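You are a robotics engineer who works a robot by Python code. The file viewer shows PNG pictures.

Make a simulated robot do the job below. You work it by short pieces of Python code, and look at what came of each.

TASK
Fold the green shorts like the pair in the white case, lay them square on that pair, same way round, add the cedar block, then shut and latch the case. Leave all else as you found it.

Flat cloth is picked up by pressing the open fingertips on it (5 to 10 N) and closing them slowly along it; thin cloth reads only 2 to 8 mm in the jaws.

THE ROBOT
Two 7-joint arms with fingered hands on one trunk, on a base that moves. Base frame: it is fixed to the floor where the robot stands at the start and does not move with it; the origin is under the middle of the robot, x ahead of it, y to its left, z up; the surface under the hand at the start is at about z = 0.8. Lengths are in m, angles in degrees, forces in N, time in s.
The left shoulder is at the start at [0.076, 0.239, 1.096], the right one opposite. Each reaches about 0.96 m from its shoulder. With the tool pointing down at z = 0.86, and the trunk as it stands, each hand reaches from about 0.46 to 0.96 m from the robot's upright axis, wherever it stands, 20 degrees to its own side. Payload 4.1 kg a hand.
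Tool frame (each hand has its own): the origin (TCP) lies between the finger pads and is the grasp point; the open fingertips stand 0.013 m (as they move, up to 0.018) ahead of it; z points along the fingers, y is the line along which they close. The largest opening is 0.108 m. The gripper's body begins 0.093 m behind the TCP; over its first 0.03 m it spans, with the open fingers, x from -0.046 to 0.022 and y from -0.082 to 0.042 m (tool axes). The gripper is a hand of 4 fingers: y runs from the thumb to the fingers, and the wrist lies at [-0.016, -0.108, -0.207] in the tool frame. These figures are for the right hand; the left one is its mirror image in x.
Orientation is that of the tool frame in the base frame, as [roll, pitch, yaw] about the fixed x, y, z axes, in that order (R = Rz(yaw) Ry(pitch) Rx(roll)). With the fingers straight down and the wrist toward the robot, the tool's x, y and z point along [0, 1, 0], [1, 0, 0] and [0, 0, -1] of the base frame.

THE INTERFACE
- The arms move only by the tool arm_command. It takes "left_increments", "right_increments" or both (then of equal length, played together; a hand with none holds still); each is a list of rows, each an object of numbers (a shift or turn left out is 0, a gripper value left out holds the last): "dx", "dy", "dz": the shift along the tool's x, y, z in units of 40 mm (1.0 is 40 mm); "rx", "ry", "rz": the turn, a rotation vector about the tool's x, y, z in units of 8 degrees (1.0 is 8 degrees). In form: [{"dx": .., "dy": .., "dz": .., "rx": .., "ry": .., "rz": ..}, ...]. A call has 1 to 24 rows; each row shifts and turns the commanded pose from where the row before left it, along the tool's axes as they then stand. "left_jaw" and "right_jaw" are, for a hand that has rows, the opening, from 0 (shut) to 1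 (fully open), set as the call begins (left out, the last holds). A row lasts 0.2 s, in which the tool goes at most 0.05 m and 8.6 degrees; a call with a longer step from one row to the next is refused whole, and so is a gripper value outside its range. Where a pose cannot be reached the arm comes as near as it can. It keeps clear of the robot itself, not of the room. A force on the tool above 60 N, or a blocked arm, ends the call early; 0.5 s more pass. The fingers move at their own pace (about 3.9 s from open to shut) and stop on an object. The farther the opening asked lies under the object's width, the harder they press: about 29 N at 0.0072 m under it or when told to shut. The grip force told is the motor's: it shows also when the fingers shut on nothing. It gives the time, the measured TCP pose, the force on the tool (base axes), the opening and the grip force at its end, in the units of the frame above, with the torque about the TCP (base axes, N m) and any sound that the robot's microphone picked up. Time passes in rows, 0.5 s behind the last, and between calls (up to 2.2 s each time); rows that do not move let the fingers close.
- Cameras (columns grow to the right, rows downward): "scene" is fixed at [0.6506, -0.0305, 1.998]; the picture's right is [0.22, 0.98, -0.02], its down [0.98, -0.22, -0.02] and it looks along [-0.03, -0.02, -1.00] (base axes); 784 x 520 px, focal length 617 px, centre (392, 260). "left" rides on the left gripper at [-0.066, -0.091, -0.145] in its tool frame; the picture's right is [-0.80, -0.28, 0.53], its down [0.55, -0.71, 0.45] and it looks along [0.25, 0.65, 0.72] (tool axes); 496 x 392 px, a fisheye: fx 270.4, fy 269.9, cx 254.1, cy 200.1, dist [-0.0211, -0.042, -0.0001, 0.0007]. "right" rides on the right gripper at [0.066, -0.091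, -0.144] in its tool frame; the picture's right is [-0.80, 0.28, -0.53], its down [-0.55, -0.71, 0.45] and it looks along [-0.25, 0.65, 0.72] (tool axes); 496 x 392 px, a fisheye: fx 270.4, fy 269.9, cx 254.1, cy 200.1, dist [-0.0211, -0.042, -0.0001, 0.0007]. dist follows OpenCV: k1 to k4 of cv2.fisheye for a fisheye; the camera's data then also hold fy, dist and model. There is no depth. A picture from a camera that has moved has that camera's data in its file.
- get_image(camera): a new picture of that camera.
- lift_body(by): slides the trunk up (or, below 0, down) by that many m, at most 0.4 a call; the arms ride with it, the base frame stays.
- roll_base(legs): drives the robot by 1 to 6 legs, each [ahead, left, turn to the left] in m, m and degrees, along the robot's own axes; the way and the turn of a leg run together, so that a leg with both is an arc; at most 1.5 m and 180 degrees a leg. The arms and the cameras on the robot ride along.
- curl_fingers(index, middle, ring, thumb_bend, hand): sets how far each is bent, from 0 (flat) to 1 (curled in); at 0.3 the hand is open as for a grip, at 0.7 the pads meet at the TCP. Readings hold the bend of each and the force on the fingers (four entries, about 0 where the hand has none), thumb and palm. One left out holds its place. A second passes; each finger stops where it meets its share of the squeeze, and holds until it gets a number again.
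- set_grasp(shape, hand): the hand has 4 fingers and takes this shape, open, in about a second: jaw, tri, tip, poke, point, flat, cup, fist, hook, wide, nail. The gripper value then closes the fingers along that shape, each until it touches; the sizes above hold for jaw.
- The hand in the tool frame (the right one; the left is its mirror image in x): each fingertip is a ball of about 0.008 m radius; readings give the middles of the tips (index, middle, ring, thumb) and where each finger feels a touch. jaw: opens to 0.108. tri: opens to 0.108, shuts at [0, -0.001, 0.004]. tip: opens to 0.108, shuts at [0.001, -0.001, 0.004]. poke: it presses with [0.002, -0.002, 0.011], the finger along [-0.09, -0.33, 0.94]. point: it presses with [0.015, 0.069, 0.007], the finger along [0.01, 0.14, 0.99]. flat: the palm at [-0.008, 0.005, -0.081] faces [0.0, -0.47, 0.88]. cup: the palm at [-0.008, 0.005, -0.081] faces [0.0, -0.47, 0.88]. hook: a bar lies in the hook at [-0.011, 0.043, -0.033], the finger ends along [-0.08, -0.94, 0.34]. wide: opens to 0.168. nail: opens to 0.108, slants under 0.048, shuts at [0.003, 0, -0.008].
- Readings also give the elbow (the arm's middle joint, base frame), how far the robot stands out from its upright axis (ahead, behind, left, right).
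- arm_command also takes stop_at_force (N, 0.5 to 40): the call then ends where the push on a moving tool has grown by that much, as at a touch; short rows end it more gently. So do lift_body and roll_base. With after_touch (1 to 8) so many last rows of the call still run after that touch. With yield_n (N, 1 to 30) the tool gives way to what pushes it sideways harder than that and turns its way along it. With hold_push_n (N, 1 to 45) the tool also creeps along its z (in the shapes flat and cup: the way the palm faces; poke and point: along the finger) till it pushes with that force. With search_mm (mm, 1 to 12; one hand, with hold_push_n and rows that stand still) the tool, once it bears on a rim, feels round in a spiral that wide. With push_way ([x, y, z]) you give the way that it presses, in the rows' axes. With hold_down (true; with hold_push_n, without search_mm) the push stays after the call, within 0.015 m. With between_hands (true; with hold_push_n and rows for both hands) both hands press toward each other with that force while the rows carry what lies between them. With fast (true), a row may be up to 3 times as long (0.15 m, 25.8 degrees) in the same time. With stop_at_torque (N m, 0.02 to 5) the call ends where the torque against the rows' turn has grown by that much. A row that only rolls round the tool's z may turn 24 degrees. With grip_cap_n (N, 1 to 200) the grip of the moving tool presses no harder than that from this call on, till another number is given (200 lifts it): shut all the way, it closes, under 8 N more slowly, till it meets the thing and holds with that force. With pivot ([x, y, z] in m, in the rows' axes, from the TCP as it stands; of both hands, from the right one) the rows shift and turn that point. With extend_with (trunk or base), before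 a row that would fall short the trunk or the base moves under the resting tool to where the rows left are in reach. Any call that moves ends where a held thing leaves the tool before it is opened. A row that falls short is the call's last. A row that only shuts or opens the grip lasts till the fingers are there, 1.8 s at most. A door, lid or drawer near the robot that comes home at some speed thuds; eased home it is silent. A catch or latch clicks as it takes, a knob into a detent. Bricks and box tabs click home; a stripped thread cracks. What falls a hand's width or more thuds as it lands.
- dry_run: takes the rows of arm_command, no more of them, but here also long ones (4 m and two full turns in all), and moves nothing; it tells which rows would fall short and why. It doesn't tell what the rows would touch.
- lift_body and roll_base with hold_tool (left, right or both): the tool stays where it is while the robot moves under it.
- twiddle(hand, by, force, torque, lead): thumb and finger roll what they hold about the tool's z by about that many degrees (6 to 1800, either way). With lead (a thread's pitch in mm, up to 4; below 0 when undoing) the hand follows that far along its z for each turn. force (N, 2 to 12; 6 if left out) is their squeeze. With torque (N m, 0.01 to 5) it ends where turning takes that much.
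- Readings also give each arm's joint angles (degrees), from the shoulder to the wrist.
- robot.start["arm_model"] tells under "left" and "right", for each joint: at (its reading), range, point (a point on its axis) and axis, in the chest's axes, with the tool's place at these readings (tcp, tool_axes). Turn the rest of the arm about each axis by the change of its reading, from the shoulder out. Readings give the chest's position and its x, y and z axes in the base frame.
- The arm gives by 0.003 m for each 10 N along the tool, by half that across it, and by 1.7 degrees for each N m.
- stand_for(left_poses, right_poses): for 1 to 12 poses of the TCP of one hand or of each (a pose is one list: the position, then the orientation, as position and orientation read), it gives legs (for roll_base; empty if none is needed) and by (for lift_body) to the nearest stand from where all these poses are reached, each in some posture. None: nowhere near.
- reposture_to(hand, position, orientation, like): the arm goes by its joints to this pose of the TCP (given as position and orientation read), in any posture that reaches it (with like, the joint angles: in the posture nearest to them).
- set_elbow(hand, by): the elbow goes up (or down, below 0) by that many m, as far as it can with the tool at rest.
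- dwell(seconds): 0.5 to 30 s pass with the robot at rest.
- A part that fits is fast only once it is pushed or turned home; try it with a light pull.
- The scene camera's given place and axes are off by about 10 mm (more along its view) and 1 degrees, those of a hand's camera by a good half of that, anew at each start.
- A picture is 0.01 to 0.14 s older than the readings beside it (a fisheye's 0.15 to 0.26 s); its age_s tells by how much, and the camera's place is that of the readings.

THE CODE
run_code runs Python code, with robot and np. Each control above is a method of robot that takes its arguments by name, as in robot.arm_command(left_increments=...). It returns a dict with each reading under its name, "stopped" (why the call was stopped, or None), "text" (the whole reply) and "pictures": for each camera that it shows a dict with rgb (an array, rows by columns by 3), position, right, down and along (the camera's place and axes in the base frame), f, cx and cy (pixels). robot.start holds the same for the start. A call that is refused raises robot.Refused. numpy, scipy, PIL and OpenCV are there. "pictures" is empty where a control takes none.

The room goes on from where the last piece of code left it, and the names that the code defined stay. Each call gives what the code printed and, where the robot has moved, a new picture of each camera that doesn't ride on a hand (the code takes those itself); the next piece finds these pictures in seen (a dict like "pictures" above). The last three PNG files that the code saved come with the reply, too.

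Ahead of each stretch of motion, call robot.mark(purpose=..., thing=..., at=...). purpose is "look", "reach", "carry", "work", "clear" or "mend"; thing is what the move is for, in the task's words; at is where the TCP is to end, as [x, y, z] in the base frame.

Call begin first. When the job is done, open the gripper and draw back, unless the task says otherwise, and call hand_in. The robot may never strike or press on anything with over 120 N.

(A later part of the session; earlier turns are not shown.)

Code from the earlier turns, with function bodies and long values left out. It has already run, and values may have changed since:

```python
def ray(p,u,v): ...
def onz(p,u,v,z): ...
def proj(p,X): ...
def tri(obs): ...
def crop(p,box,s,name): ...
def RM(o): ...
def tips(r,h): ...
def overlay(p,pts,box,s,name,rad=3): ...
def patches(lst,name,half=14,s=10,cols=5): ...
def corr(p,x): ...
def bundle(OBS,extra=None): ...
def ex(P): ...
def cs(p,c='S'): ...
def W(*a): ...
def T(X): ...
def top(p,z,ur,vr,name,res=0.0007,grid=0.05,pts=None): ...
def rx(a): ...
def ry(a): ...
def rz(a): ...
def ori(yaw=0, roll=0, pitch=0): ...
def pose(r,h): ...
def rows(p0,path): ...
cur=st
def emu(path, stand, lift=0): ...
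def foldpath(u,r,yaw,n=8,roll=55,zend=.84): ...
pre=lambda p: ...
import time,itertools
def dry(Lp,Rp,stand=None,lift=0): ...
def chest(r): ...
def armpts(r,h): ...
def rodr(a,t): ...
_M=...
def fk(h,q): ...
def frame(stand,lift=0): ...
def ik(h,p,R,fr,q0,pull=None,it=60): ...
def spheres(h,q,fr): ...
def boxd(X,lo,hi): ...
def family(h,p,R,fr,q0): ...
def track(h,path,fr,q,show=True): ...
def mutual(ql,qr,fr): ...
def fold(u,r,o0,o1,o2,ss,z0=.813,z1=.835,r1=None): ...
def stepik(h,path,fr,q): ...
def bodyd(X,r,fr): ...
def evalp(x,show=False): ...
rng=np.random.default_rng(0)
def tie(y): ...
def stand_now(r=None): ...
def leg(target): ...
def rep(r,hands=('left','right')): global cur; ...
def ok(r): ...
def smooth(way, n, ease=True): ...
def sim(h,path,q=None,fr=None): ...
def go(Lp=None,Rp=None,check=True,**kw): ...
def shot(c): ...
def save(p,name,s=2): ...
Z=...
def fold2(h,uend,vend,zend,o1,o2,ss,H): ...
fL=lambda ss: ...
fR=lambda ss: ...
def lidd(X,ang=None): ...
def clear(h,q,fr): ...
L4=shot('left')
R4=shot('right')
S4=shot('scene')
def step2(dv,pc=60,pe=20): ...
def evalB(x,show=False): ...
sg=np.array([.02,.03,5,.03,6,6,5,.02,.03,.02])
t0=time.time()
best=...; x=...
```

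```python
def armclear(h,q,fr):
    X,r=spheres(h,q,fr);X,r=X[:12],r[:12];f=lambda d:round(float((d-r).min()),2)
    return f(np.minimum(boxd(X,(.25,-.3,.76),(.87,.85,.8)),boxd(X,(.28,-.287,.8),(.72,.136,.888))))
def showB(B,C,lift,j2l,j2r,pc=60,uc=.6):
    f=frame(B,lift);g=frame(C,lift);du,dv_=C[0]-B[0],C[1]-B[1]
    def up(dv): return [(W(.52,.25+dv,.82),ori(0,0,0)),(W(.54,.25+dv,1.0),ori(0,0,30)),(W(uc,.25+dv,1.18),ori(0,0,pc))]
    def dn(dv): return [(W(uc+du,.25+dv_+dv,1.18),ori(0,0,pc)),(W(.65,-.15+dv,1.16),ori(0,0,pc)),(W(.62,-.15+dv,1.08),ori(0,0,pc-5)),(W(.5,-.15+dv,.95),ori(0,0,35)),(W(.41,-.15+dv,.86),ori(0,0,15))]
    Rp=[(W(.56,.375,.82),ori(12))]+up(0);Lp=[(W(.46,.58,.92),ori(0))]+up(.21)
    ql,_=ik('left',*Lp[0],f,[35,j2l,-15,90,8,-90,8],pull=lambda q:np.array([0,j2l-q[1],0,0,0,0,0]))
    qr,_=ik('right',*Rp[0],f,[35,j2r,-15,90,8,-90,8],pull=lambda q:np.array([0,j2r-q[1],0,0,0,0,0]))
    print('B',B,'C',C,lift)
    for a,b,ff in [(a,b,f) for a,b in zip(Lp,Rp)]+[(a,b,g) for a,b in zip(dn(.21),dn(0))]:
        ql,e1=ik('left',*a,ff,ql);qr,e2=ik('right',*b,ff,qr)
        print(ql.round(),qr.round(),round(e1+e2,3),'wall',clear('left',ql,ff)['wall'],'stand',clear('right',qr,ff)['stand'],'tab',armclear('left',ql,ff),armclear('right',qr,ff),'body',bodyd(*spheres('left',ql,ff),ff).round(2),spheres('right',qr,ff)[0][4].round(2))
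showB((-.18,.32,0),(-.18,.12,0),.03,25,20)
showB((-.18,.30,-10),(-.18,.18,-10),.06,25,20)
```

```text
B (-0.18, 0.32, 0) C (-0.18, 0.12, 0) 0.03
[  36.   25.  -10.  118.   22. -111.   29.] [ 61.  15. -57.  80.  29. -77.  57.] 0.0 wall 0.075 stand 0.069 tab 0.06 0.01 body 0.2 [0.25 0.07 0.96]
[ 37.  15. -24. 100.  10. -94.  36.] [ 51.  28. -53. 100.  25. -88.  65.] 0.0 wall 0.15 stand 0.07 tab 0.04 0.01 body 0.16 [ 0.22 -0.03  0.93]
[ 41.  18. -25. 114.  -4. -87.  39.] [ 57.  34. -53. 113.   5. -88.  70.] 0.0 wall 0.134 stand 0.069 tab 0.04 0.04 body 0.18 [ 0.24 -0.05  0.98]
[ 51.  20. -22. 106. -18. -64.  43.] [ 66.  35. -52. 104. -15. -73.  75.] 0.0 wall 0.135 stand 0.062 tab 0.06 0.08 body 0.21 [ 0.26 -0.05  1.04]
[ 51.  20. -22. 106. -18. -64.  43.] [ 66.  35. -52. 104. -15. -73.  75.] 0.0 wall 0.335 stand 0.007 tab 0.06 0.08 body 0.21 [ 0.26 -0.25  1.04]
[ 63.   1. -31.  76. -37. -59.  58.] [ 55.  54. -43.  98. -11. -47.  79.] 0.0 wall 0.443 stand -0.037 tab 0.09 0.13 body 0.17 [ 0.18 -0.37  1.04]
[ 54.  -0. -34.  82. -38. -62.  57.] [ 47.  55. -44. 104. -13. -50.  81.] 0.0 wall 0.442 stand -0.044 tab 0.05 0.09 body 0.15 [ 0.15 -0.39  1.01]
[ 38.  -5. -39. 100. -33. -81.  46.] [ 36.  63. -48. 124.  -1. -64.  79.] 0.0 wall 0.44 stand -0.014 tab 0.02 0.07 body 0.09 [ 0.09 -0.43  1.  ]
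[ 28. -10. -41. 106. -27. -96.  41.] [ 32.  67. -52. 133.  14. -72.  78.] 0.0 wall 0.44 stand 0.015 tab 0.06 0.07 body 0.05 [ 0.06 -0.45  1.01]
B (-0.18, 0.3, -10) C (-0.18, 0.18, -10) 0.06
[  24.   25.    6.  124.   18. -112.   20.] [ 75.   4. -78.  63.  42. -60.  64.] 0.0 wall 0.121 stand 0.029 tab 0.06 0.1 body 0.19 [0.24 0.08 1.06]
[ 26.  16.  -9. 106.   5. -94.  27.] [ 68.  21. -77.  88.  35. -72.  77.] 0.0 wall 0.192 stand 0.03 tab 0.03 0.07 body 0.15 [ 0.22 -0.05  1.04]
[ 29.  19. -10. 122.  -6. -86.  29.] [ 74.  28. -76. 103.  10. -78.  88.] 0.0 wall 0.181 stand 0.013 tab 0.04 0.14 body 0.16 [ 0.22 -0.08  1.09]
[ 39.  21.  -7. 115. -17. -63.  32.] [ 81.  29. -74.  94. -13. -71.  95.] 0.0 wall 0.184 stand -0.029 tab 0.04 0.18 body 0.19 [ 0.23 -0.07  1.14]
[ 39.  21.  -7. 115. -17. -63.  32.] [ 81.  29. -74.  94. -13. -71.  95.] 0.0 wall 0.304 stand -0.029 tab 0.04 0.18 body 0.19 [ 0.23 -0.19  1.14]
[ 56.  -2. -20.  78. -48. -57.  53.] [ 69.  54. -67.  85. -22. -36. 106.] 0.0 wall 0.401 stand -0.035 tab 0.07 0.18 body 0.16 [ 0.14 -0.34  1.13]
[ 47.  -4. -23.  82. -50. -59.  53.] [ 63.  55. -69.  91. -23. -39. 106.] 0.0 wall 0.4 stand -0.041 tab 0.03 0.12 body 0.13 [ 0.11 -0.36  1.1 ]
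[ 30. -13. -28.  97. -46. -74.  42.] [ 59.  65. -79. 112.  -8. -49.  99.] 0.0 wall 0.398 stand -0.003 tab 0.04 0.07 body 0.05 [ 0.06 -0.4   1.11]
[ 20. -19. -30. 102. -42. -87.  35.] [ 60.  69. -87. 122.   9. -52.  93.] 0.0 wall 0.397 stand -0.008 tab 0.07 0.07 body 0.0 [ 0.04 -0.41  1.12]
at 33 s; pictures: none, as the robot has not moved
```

```python
def evalB(x,show=False):
    f=frame(tuple(x[:3]),x[3]);h=lambda m,w:np.maximum(0,1-m/w)**2;pc=x[6];uc=x[7]
    def pth(dv): return [(W(.52,.25+dv,.82),ori(0,0,0)),(W((.52+uc)/2,.25+dv,1.0),ori(0,0,pc/2)),(W(uc,.22+dv,1.18),ori(0,0,pc)),(W((uc+.65)/2,.03+dv,1.18),ori(0,0,pc)),(W(.65,-.15+dv,1.16),ori(0,0,pc)),(W(.62,-.15+dv,1.08),ori(0,0,pc-5)),(W(.5,-.15+dv,.95),ori(0,0,35)),(W(.41,-.15+dv,.86),ori(0,0,15))]
    Rp=pth(0);Lp=pth(.21)
    q0,_=ik('left',*Lp[0],f,[35,x[4],-15,90,8,-90,8],pull=lambda q:np.array([0,x[4]-q[1],0,0,0,0,0]),it=30)
    q1,_=ik('right',*Rp[0],f,[55,x[5],-40,70,20,-70,50],pull=lambda q:np.array([0,0,x[5]-q[2],0,0,0,0]),it=30)
    la,e1=stepik('left',Lp,f,q0);ra,e2=stepik('right',Rp,f,q1);cost=300*sum(np.maximum(0,np.array(e1+e2)-3e-4))
    for ql,qr in zip(la,ra):
        sp={}
        for hh,q in(('left',ql),('right',qr)):
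            rg=_M[hh][5];m=np.minimum(q-rg[:,0],rg[:,1]-q);cost+=h(m,np.array([15,8,15,15,15,10,15])).sum()*2+h(abs(q[5]),12)
            X,r=spheres(hh,q,f);sp[hh]=(X,r);c=clear(hh,q,f)
            cost+=3*h(c['wall'],.08)+2*h(bodyd(X,r,f),.06)+3*h(c['stand'],.05)+3*h((np.minimum(boxd(X[:12],(.25,-.3,.76),(.87,.85,.8)),boxd(X[:12],(.28,-.287,.8),(.72,.136,.888)))-r[:12]).min(),.06)
        if show: print(ql.round(),qr.round(),'wall',clear('left',ql,f)['wall'],'stand',clear('right',qr,f)['stand'],'tab',armclear('left',ql,f),armclear('right',qr,f),'body',bodyd(*sp['left'],f).round(2),sp['right'][0][4].round(2),sp['left'][0][4].round(2))
    return float(cost+(max(0,-x[0]-.08)/.1)**2+((x[6]-50)/40)**2+(max(0,uc-.66)/.02)**2)
for x0 in ([-.18,.25,-25,.05,30,-30,60,.6],[-.14,.3,-10,.0,30,-20,60,.62]):
    x=np.array(x0,float);sg=np.array([.02,.03,5,.03,6,6,5,.02]);best=evalB(x);t0=time.time()
    while time.time()-t0<45:
        y=x+sg*rng.normal(size=8)*(rng.random(8)<.45);c=evalB(y)
        if c<best: best,x=c,y
    print(best,x.round(3));evalB(x,True)
```

```text
1.7404627348940764 [ -0.166   0.326 -10.809   0.069  45.685  -8.355  64.049   0.663]
[ 28.  37. -32. 111.  18. -89.  55.] [ 38. -15. -18.  81. -12. -84.  22.] wall 0.073 stand 0.049 tab 0.06 0.06 body 0.22 [0.11 0.17 0.88] [0.19 0.7  0.9 ]
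[ 34.  40. -30. 116.  -2. -79.  58.] [ 44. -13. -20.  89. -21. -67.  26.] wall 0.065 stand 0.048 tab 0.08 0.06 body 0.24 [0.14 0.15 0.91] [0.22 0.71 0.94]
[ 45.  38. -29. 103. -27. -60.  65.] [ 54.  -9. -14.  80. -35. -37.  38.] wall 0.103 stand 0.047 tab 0.11 0.05 body 0.25 [0.19 0.13 0.95] [0.27 0.67 0.98]
[ 58.  18. -40.  87. -37. -68.  69.] [ 49.  12. -11.  89.  -8. -36.  28.] wall 0.257 stand 0.041 tab 0.13 0.06 body 0.21 [ 0.18 -0.01  0.95] [0.31 0.52 1.  ]
[ 72.  -1. -47.  54. -45. -68.  83.] [ 46.  33. -11.  83.  15. -22.  24.] wall 0.259 stand 0.039 tab 0.14 0.09 body 0.18 [ 0.13 -0.14  0.98] [0.29 0.37 1.05]
[ 64.  -3. -49.  59. -46. -71.  83.] [ 38.  33. -11.  88.  14. -24.  24.] wall 0.258 stand 0.049 tab 0.09 0.06 body 0.16 [ 0.09 -0.14  0.94] [0.27 0.37 1.  ]
[ 48. -10. -48.  76. -37. -86.  69.] [ 23.  44. -16. 108.  23. -45.  29.] wall 0.256 stand 0.05 tab 0.04 0.08 body 0.11 [-0.02 -0.2   0.92] [0.2  0.37 0.92]
[ 38. -16. -47.  81. -30. -95.  64.] [ 16.  52. -19. 115.  32. -58.  30.] wall 0.254 stand 0.046 tab 0.06 0.08 body 0.07 [-0.07 -0.23  0.94] [0.14 0.35 0.88]
1.7479016347876841 [ -0.165   0.333 -11.702   0.072  44.815  -7.978  64.398   0.658]
[ 27.  36. -31. 112.  17. -90.  55.] [ 38. -16. -18.  80. -12. -83.  21.] wall 0.073 stand 0.054 tab 0.06 0.06 body 0.22 [0.11 0.17 0.89] [0.19 0.7  0.9 ]
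[ 33.  40. -30. 117.  -3. -80.  58.] [ 43. -14. -20.  89. -21. -66.  25.] wall 0.064 stand 0.053 tab 0.07 0.06 body 0.24 [0.14 0.16 0.91] [0.22 0.71 0.94]
[ 44.  38. -29. 104. -28. -61.  65.] [ 53. -10. -13.  80. -35. -36.  36.] wall 0.1 stand 0.052 tab 0.11 0.06 body 0.24 [0.18 0.14 0.95] [0.27 0.67 0.98]
[ 57.  18. -40.  87. -38. -69.  69.] [ 49.  12. -11.  89.  -8. -35.  27.] wall 0.253 stand 0.04 tab 0.13 0.06 body 0.21 [ 0.17 -0.01  0.95] [0.31 0.52 1.  ]
[ 71.  -1. -47.  54. -46. -68.  84.] [ 46.  32. -11.  82.  16. -21.  23.] wall 0.255 stand 0.039 tab 0.14 0.09 body 0.18 [ 0.13 -0.13  0.98] [0.29 0.37 1.05]
[ 63.  -3. -49.  59. -47. -71.  84.] [ 38.  32. -12.  87.  15. -22.  23.] wall 0.254 stand 0.049 tab 0.09 0.07 body 0.16 [ 0.08 -0.14  0.94] [0.27 0.38 1.  ]
[ 48. -11. -47.  75. -38. -86.  69.] [ 24.  44. -17. 106.  24. -44.  28.] wall 0.251 stand 0.048 tab 0.04 0.08 body 0.11 [-0.02 -0.2   0.93] [0.2  0.37 0.92]
[ 38. -17. -46.  80. -31. -94.  65.] [ 17.  52. -21. 114.  33. -57.  30.] wall 0.25 stand 0.045 tab 0.06 0.08 body 0.06 [-0.07 -0.23  0.95] [0.14 0.35 0.89]
at 33 s; pictures: none, as the robot has not moved
```

```python
osL=ori(-38,2,1);osR=ori(13,0,0)
Lp=smooth([pose(cur,'left'),(W(.39,.285,.868),ori(-38,22,10)),(W(.418,.35,.85),ori(-38,6,3)),(W(.42,.362,.8205),osL)],12)
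Rp=smooth([pose(cur,'right'),(W(.735,.365,.888),ori(2,36,6)),(W(.67,.41,.865),ori(11,8,1)),(W(.66,.418,.8195),osR)],12)
Ls=smooth([Lp[-1],(W(.432,.275,.8205),osL),(W(.436,.245,.832),osL)],10);Rs=smooth([Rp[-1],(W(.68,.325,.8195),osR),(W(.686,.295,.831),osR)],10)
print(dry(Lp+Ls,Rp+Rs));a=sim('left',Lp+Ls);b=sim('right',Rp+Rs);print(min(mutual(x_,y_,chest(cur)) for x_,y_ in zip(a,b)))
```

```text
{'every': ''}
sim left end q [ 73. -12. -91.  92.  46. -51.  33.] elbow [0.13 0.57 1.07] err 0.0002 {'wall': 0.145, 'table': 0.053, 'case': 0.064, 'lid': 0.248, 'stand': 0.26}
sim right end q [  10.   92.  -33.  108. -136.   57.  -95.] elbow [ 0.55 -0.03  1.21] err 0.0002 {'wall': 0.371, 'table': 0.051, 'case': 0.066, 'lid': 0.066, 'stand': 0.005}
0.085
at 33 s; pictures: scene
```

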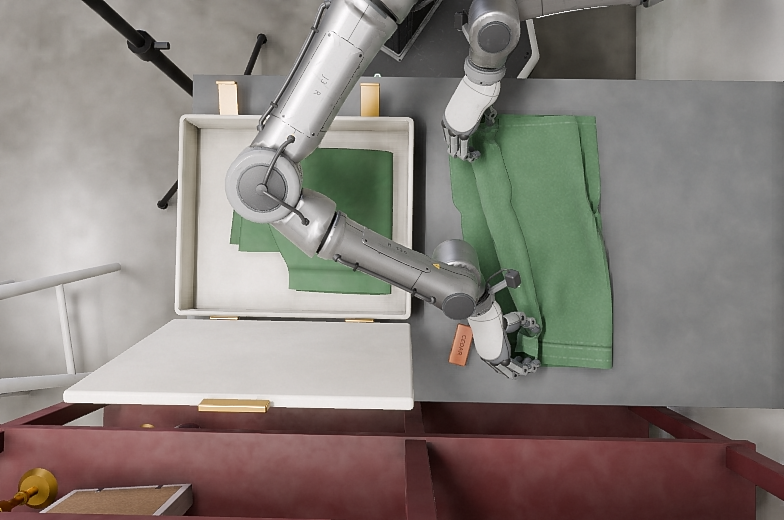

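```python
robot.mark(purpose='reach',thing='green shorts (turned-in outer edge)',at=Rp[-1][0].tolist())
r=go(Lp,Rp,right_jaw=.95)
print(T(tips(cur,'left')),T(tips(cur,'right')))
L4=shot('left');R4=shot('right');save(L4,'l.png');save(R4,'r.png')
```

```text
t 35.7 stopped: None stand [-0.044  0.211 56.85 ] chest z 1.2075
left [0.4199 0.3624 0.8214] q [77.7, 2.1, -95.1, 97.7, 50.6, -40.8, 30.7] elbow [0.09 0.66 1.11] F [2.2 1.3 0.3] gap 0.0468 grip 0.0 [0.0, 0.0, 0.0, 0.0, 0.0, 0.0] {'wall': 0.141, 'table': 0.055, 'case': 0.188, 'lid': 0.322, 'stand': 0.386}
right [0.6616 0.4207 0.819 ] q [25.5, 73.6, -35.8, 104.3, -143.4, 75.4, -97.8] elbow [0.56 0.06 1.12] F [ 0.1 -0.6 -0.7] gap 0.1011 grip 0.0 [0.0, 0.0, 0.1, 0.0, 0.0, 0.0] {'wall': 0.371, 'table': 0.053, 'case': 0.151, 'lid': 0.107, 'stand': 0.079}
  > left joints allow a turn about the tool's z of: [20.0, -80.0]
  > right joints allow a turn about the tool's z of: [300.0, -50.0]
  > stops so far: 1
[[0.439  0.3381 0.8175]
 [0.4496 0.3519 0.8175]
 [0.4606 0.3658 0.8221]
 [0.3977 0.3838 0.8188]] [[0.7169 0.4414 0.8154]
 [0.7219 0.4234 0.8149]
 [0.726  0.4065 0.8184]
 [0.6057 0.4004 0.8166]]
at 36 s; pictures: scene, l.png, r.png
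```

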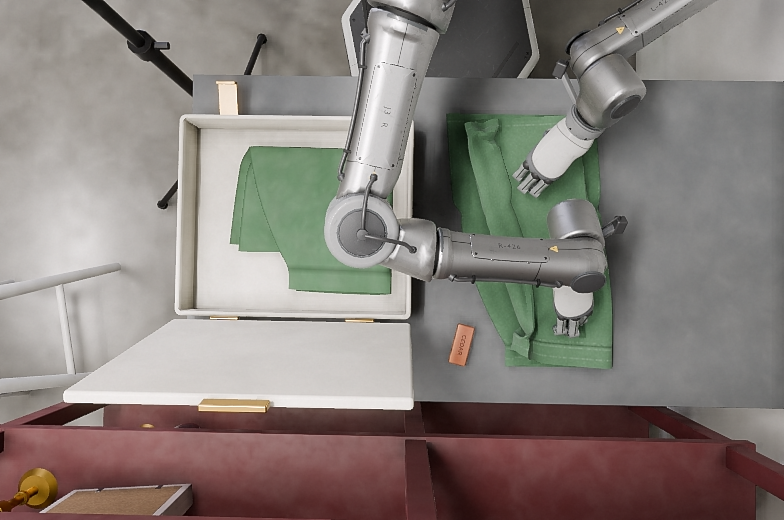

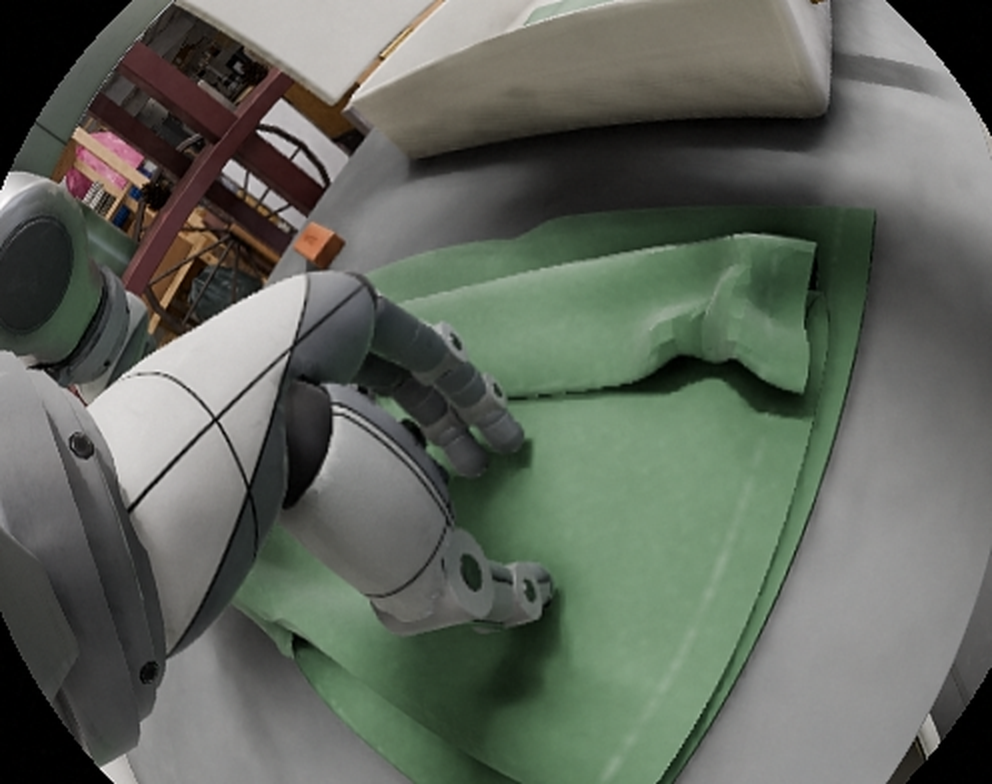

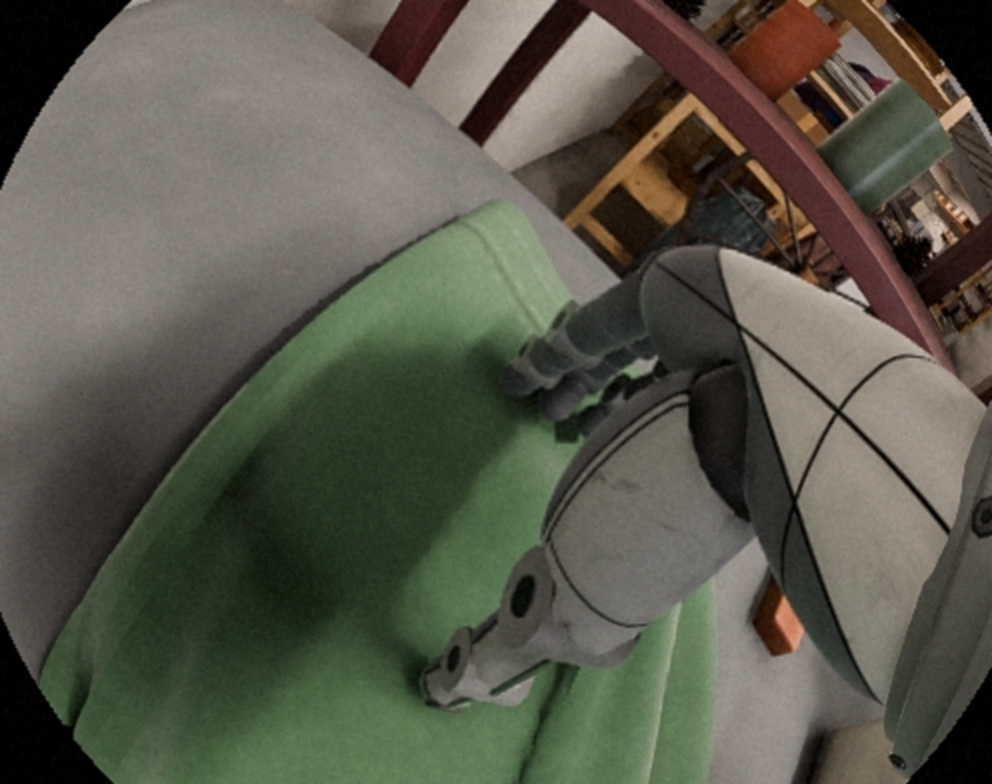

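```python
Ls=smooth([pose(cur,'left'),(W(.421,.35,.8185),osL),(W(.43,.275,.8195),osL),(W(.434,.25,.828),osL)],11)
Rs=smooth([pose(cur,'right'),(W(.664,.405,.819),osR),(W(.68,.325,.8195),osR),(W(.686,.30,.828),osR)],11)
robot.mark(purpose='mend',thing='green shorts (brush the turned-in edge flat)',at=Rs[-1][0].tolist())
r=go(Ls,Rs)
L4=shot('left');R4=shot('right');save(L4,'l.png');save(R4,'r.png');S4=shot('scene');top(S4,.805,(.28,.85),(.1,.6),'a.png',res=.0006,grid=.05);
```

```text
t 38.4 stopped: None stand [-0.044  0.211 56.85 ] chest z 1.208
left [0.4336 0.2492 0.8275] q [77.7, -11.5, -94.3, 92.1, 46.4, -46.7, 38.1] elbow [0.13 0.58 1.09] F [-0.1  1.3 -0.9] gap 0.0465 grip 0.1 [0.0, 0.0, 0.1, 0.0, 0.0, 0.0] {'wall': 0.22, 'table': 0.061, 'case': 0.075, 'lid': 0.251, 'stand': 0.326}
right [0.6864 0.2991 0.8287] q [10.0, 91.7, -33.0, 108.4, -136.7, 57.3, -94.6] elbow [ 0.54 -0.03  1.21] F [-0.7  0.6 -0.5] gap 0.1011 grip 0.0 [0.0, 0.0, 0.0, 0.1, 0.0, 0.0] {'wall': 0.493, 'table': 0.062, 'case': 0.108, 'lid': 0.098, 'stand': 0.024}
  > left joints allow a turn about the tool's z of: [10.0, -20.0]
  > right joints allow a turn about the tool's z of: [310.0, -30.0]
  > stops so far: 1
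at 38 s; pictures: scene, l.png, r.png, a.png
```

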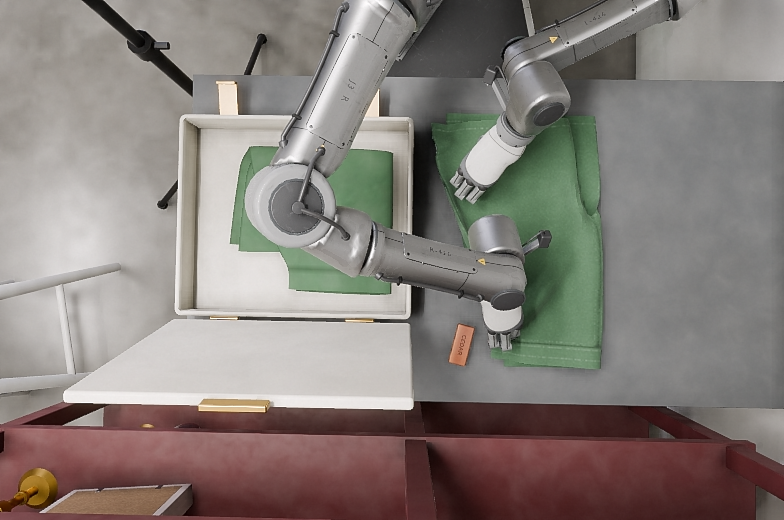

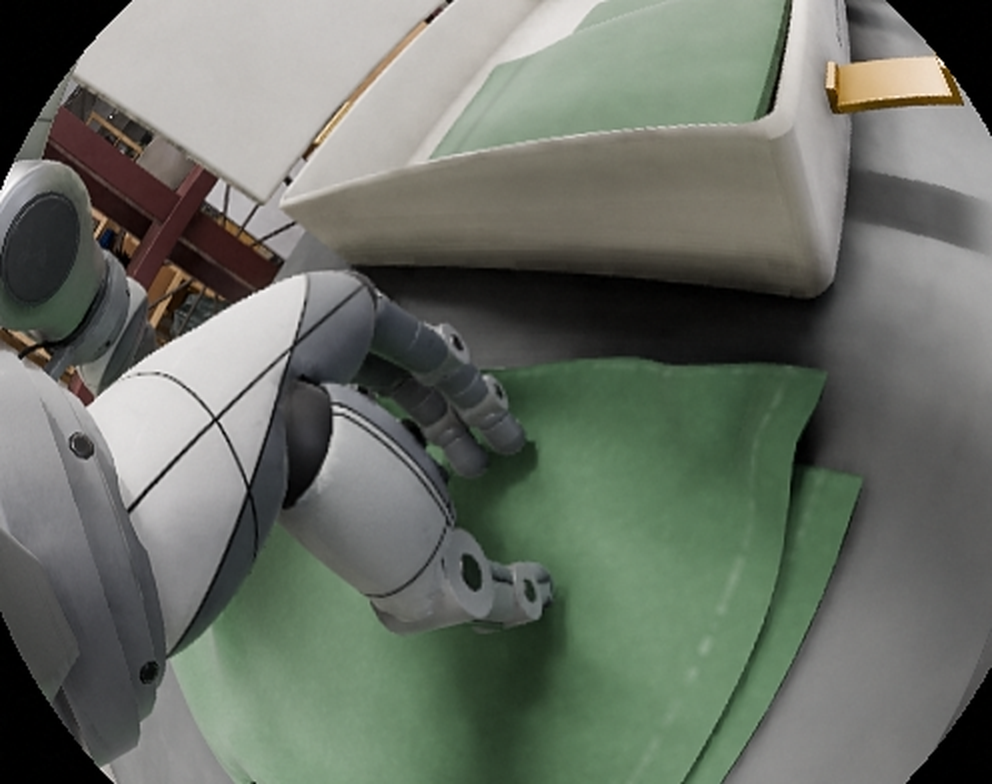

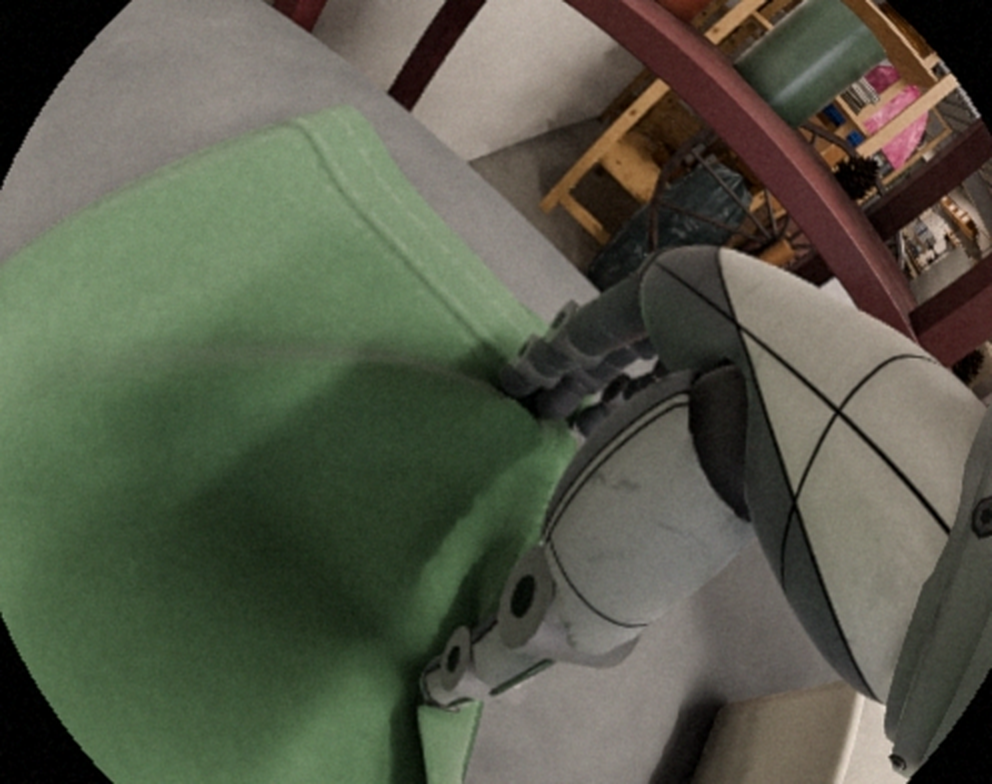

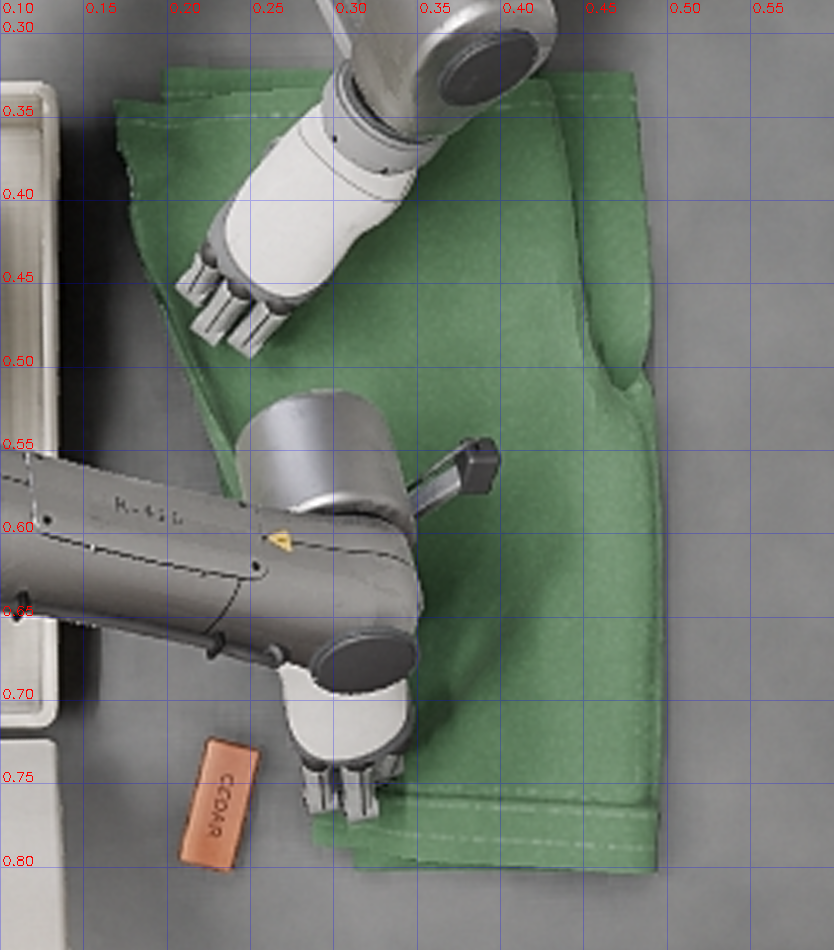

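```python
crop(R4,(150,150,400,392),5,'r.png');crop(L4,(0,100,300,392),4,'l.png');crop(S4,(420,100,620,380),5,'a.png')
print(T(tips(cur,'right')))
```

```text
[[0.7415 0.3203 0.8246]
 [0.7466 0.3023 0.8241]
 [0.751  0.2854 0.8276]
 [0.6307 0.2783 0.8268]]
at 38 s; pictures: r.png, l.png, a.png
```

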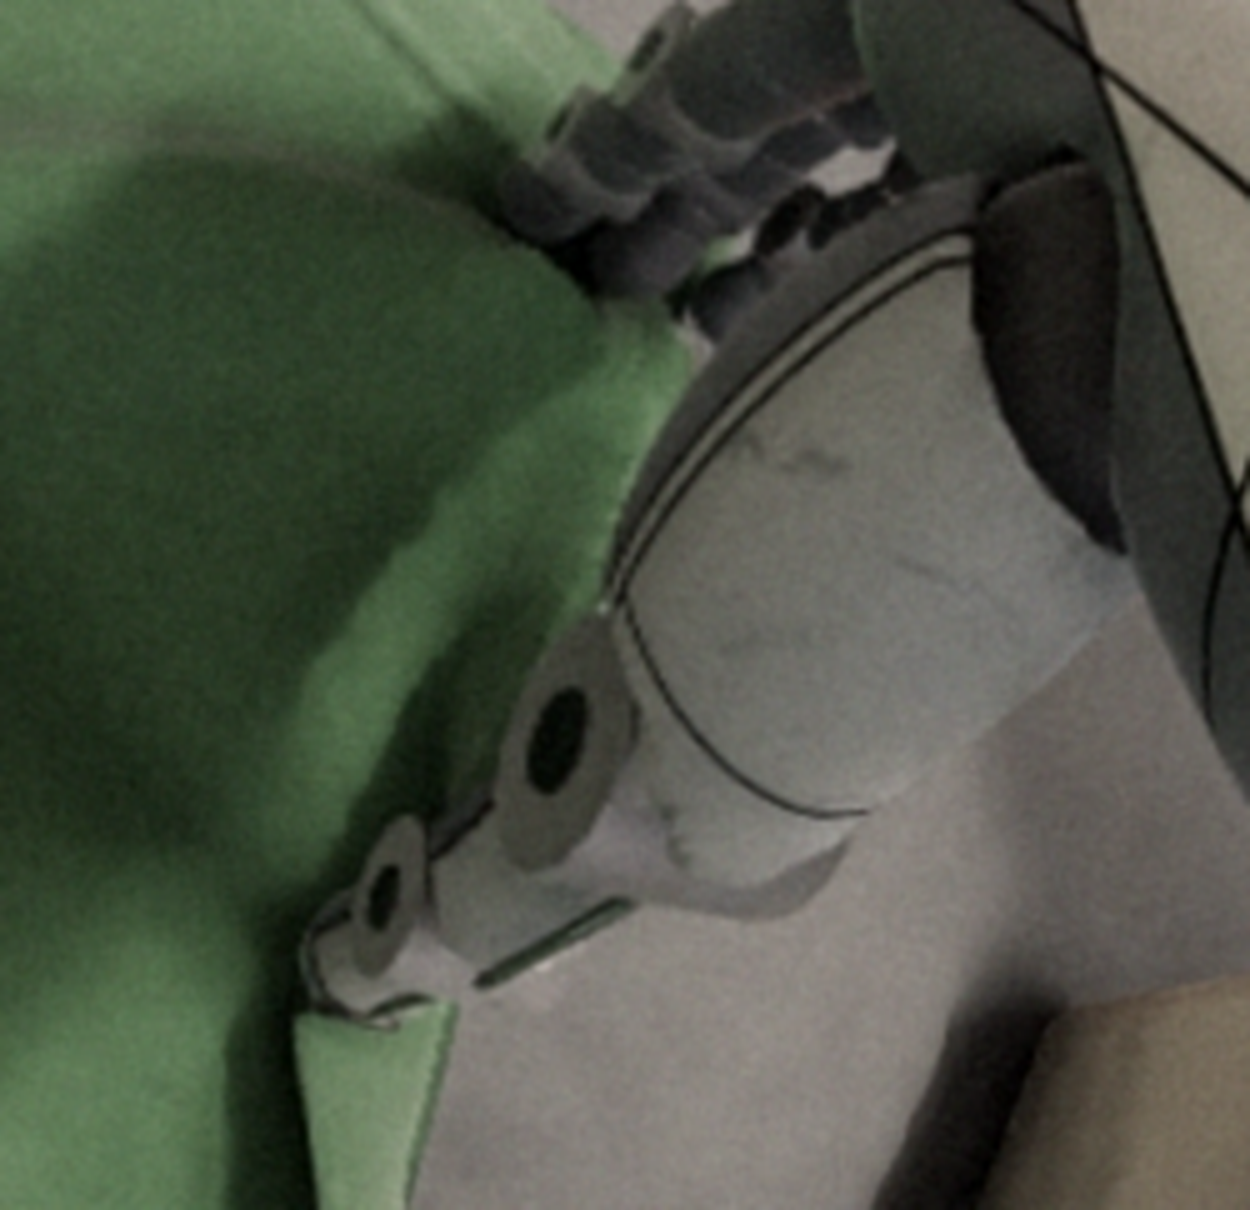

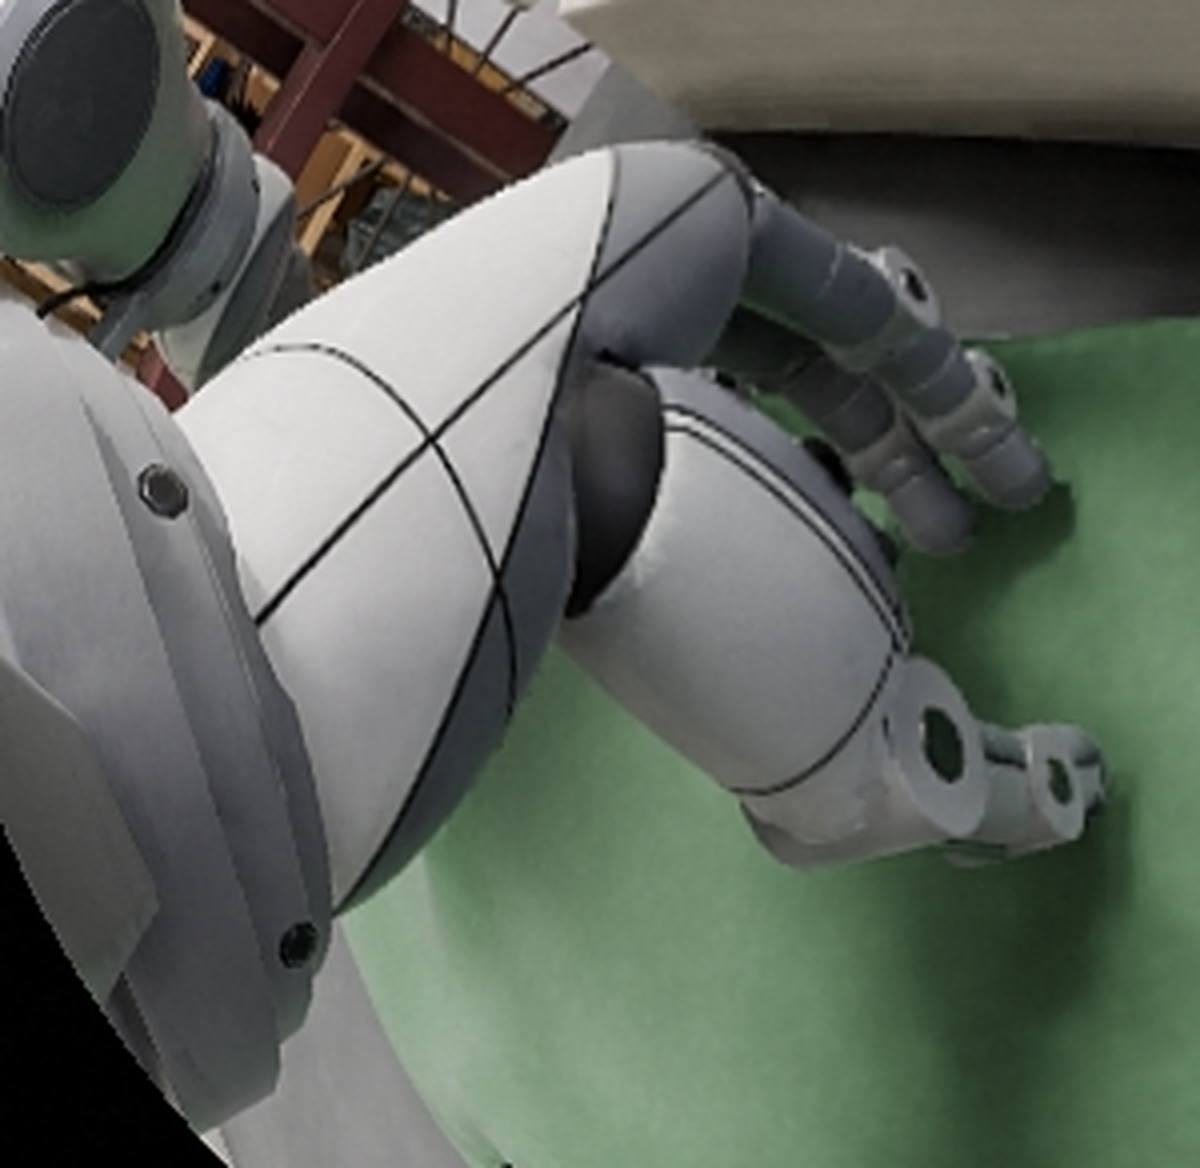

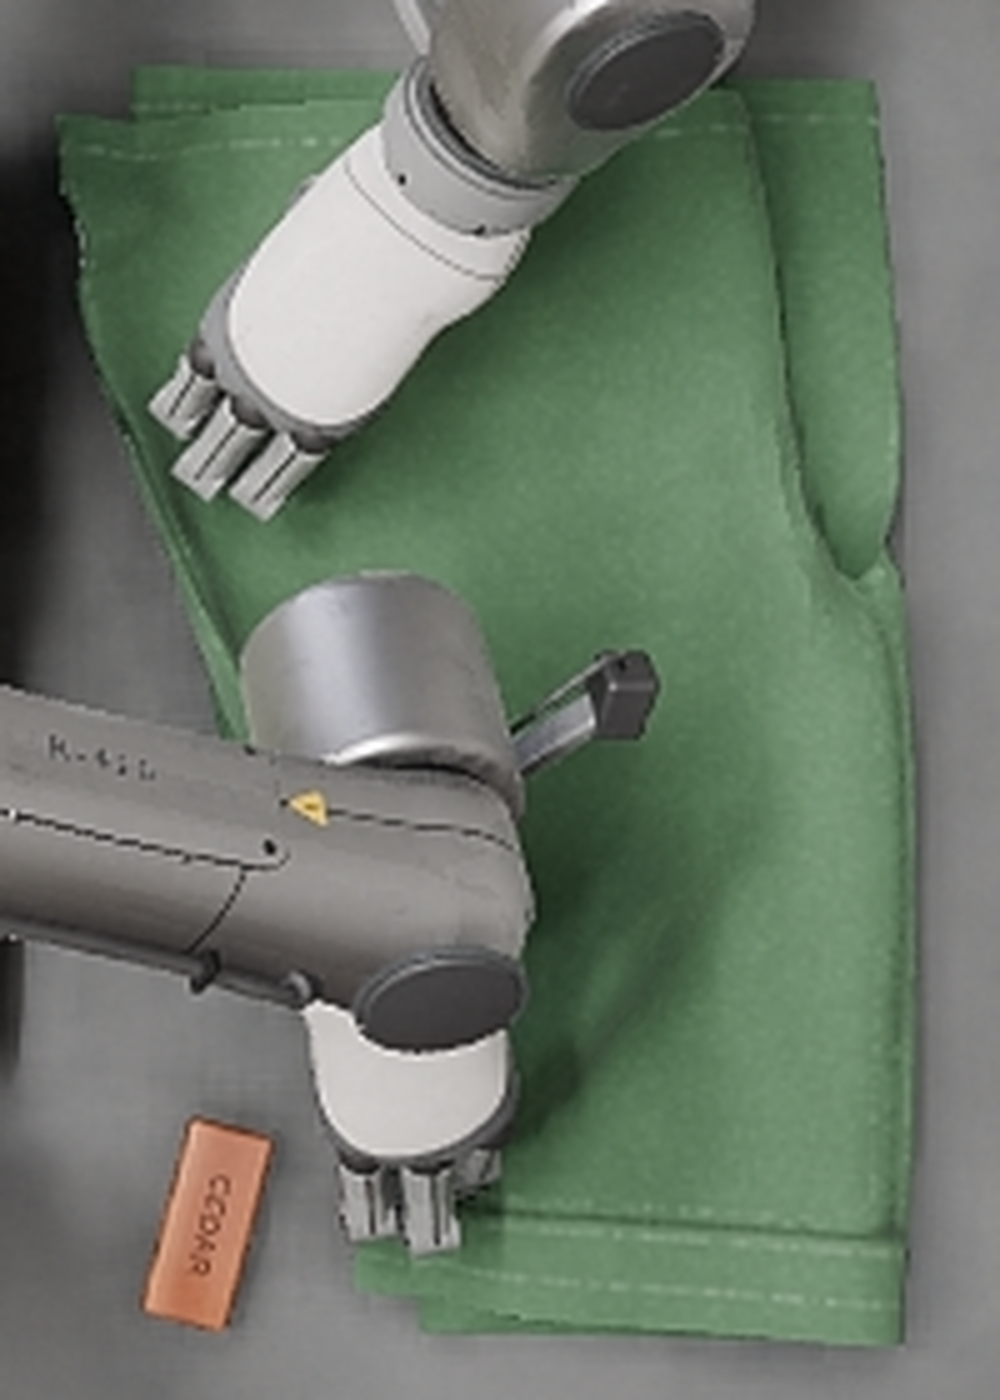

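```python
Lp=smooth([pose(cur,'left'),(W(.434,.262,.875),ori(-36,2,2)),(W(.435,.42,.915),ori(-22,0,4)),(W(.44,.56,.92),ori(-8,0,5))],13)
Rp=smooth([pose(cur,'right'),(W(.686,.292,.865),ori(12,0,2)),(W(.66,.31,.915),ori(8,0,6)),(W(.63,.34,.93),ori(4,0,8))],13)
a=sim('left',Lp);b=sim('right',Rp);print(min(mutual(x_,y_,chest(cur)) for x_,y_ in zip(a,b)))
robot.mark(purpose='clear',thing='green shorts',at=Rp[-1][0].tolist())
r=go(Lp,Rp,left_jaw=.55,right_jaw=.55)
L4=shot('left');R4=shot('right');save(L4,'l.png');save(R4,'r.png');S4=shot('scene');top(S4,.805,(.28,.85),(.1,.6),'a.png',res=.0006,grid=.05);
```

```text
sim left end q [ 76.  20. -82. 101.  48. -48.  44.] elbow [0.01 0.74 1.14] err 0.0002 {'wall': 0.06, 'table': 0.077, 'case': 0.083, 'lid': 0.254, 'stand': 0.319}
sim right end q [  21.   89.  -28.  125. -139.   89.  -82.] elbow [ 0.56 -0.    1.21] err 0.0002 {'wall': 0.435, 'table': 0.067, 'case': 0.11, 'lid': 0.099, 'stand': 0.022}
0.074
t 41.6 stopped: None stand [-0.044  0.211 56.85 ] chest z 1.2071
left [0.4406 0.5604 0.9196] q [83.6, 21.2, -90.5, 101.6, 47.4, -41.4, 52.3] elbow [0.01 0.74 1.18] F [ 0.4  0.9 -2.4] gap 0.0584 grip 0.1 [0.1, 0.1, 0.0, 0.0, 0.0, 0.1] {'wall': 0.058, 'table': 0.154, 'case': 0.385, 'lid': 0.479, 'stand': 0.386}
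right [0.6302 0.3405 0.9293] q [20.3, 90.6, -27.8, 125.7, -138.7, 87.4, -81.4] elbow [ 0.55 -0.    1.22] F [-1.1 -0.7 -0.6] gap 0.0584 grip 0.1 [0.0, 0.0, 0.0, 0.1, 0.1, 0.0] {'wall': 0.438, 'table': 0.164, 'case': 0.182, 'lid': 0.151, 'stand': 0.04}
  > left joints allow a turn about the tool's z of: [20.0, -140.0]
  > right joints allow a turn about the tool's z of: [270.0, -60.0]
  > stops so far: 1
at 42 s; pictures: scene, l.png, r.png, a.png
```

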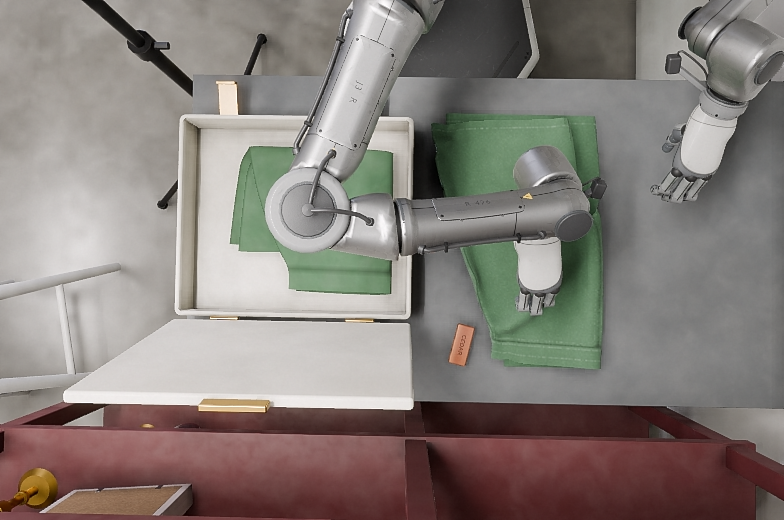

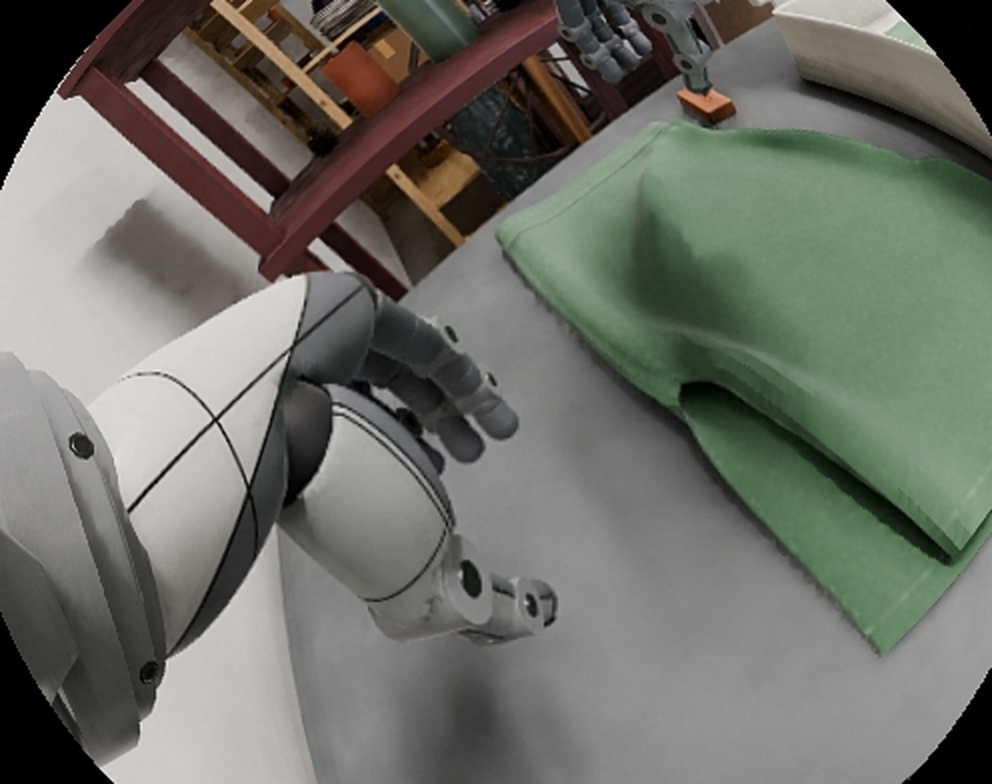

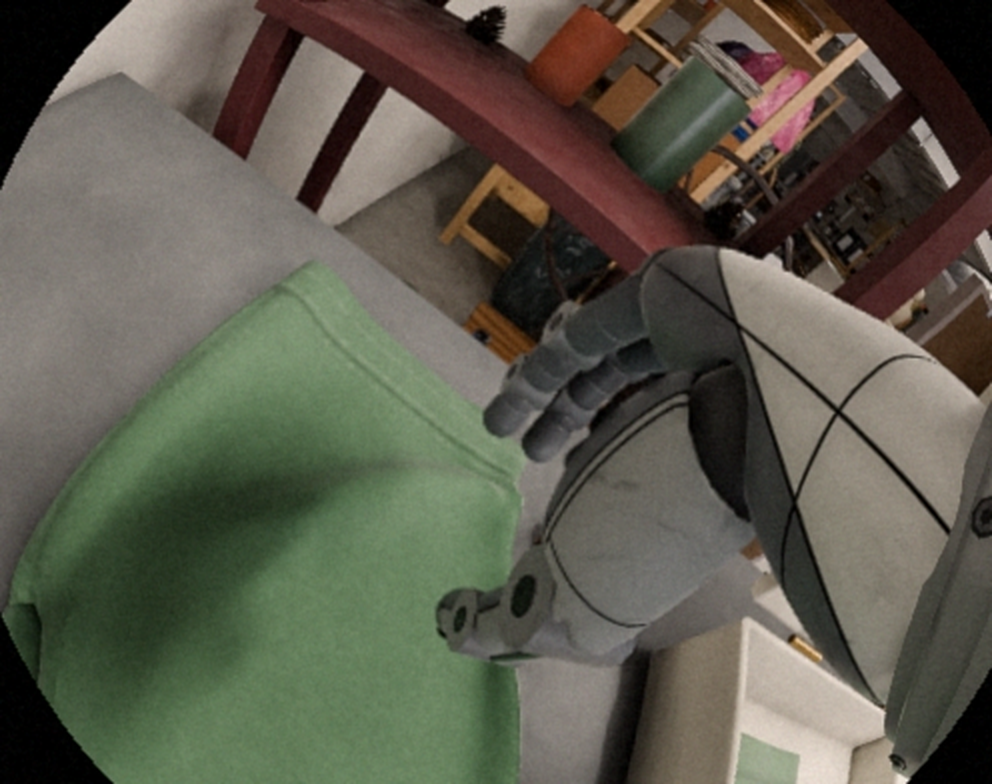

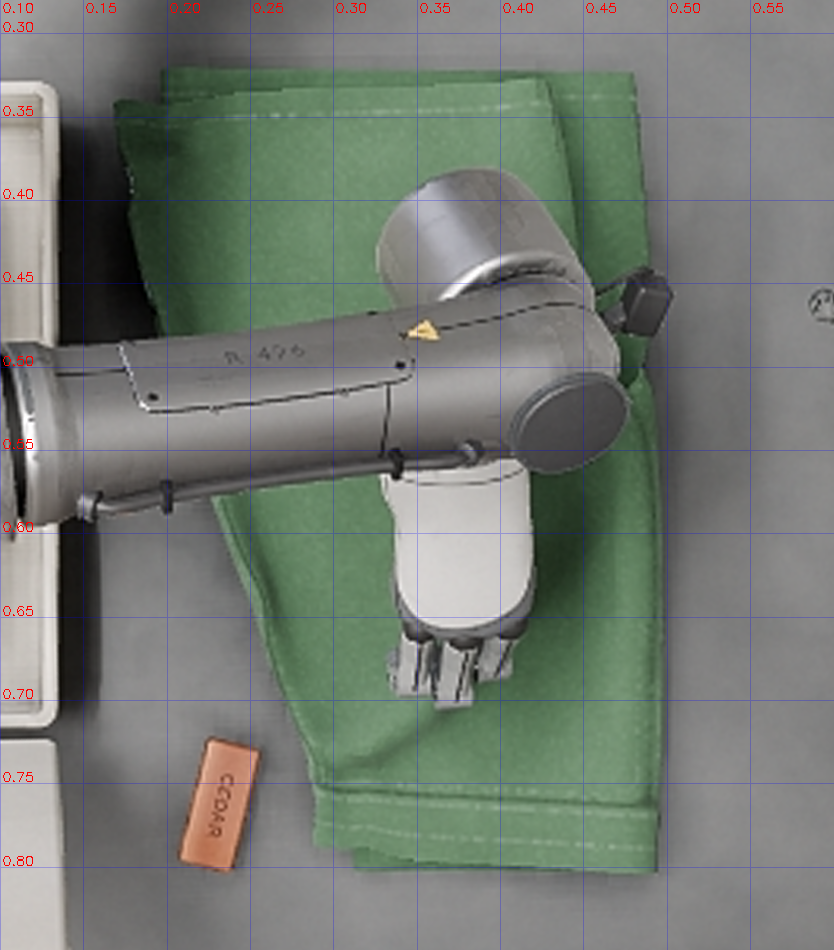

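```python
crop(L4,(230,40,496,340),4,'l.png');top(L4,.81,(.28,.85),(.1,.6),'a.png',res=.0006,grid=.05);top(R4,.81,(.45,.85),(.1,.6),'b.png',res=.0006,grid=.05);
```

```text
at 42 s; pictures: l.png, a.png, b.png
```

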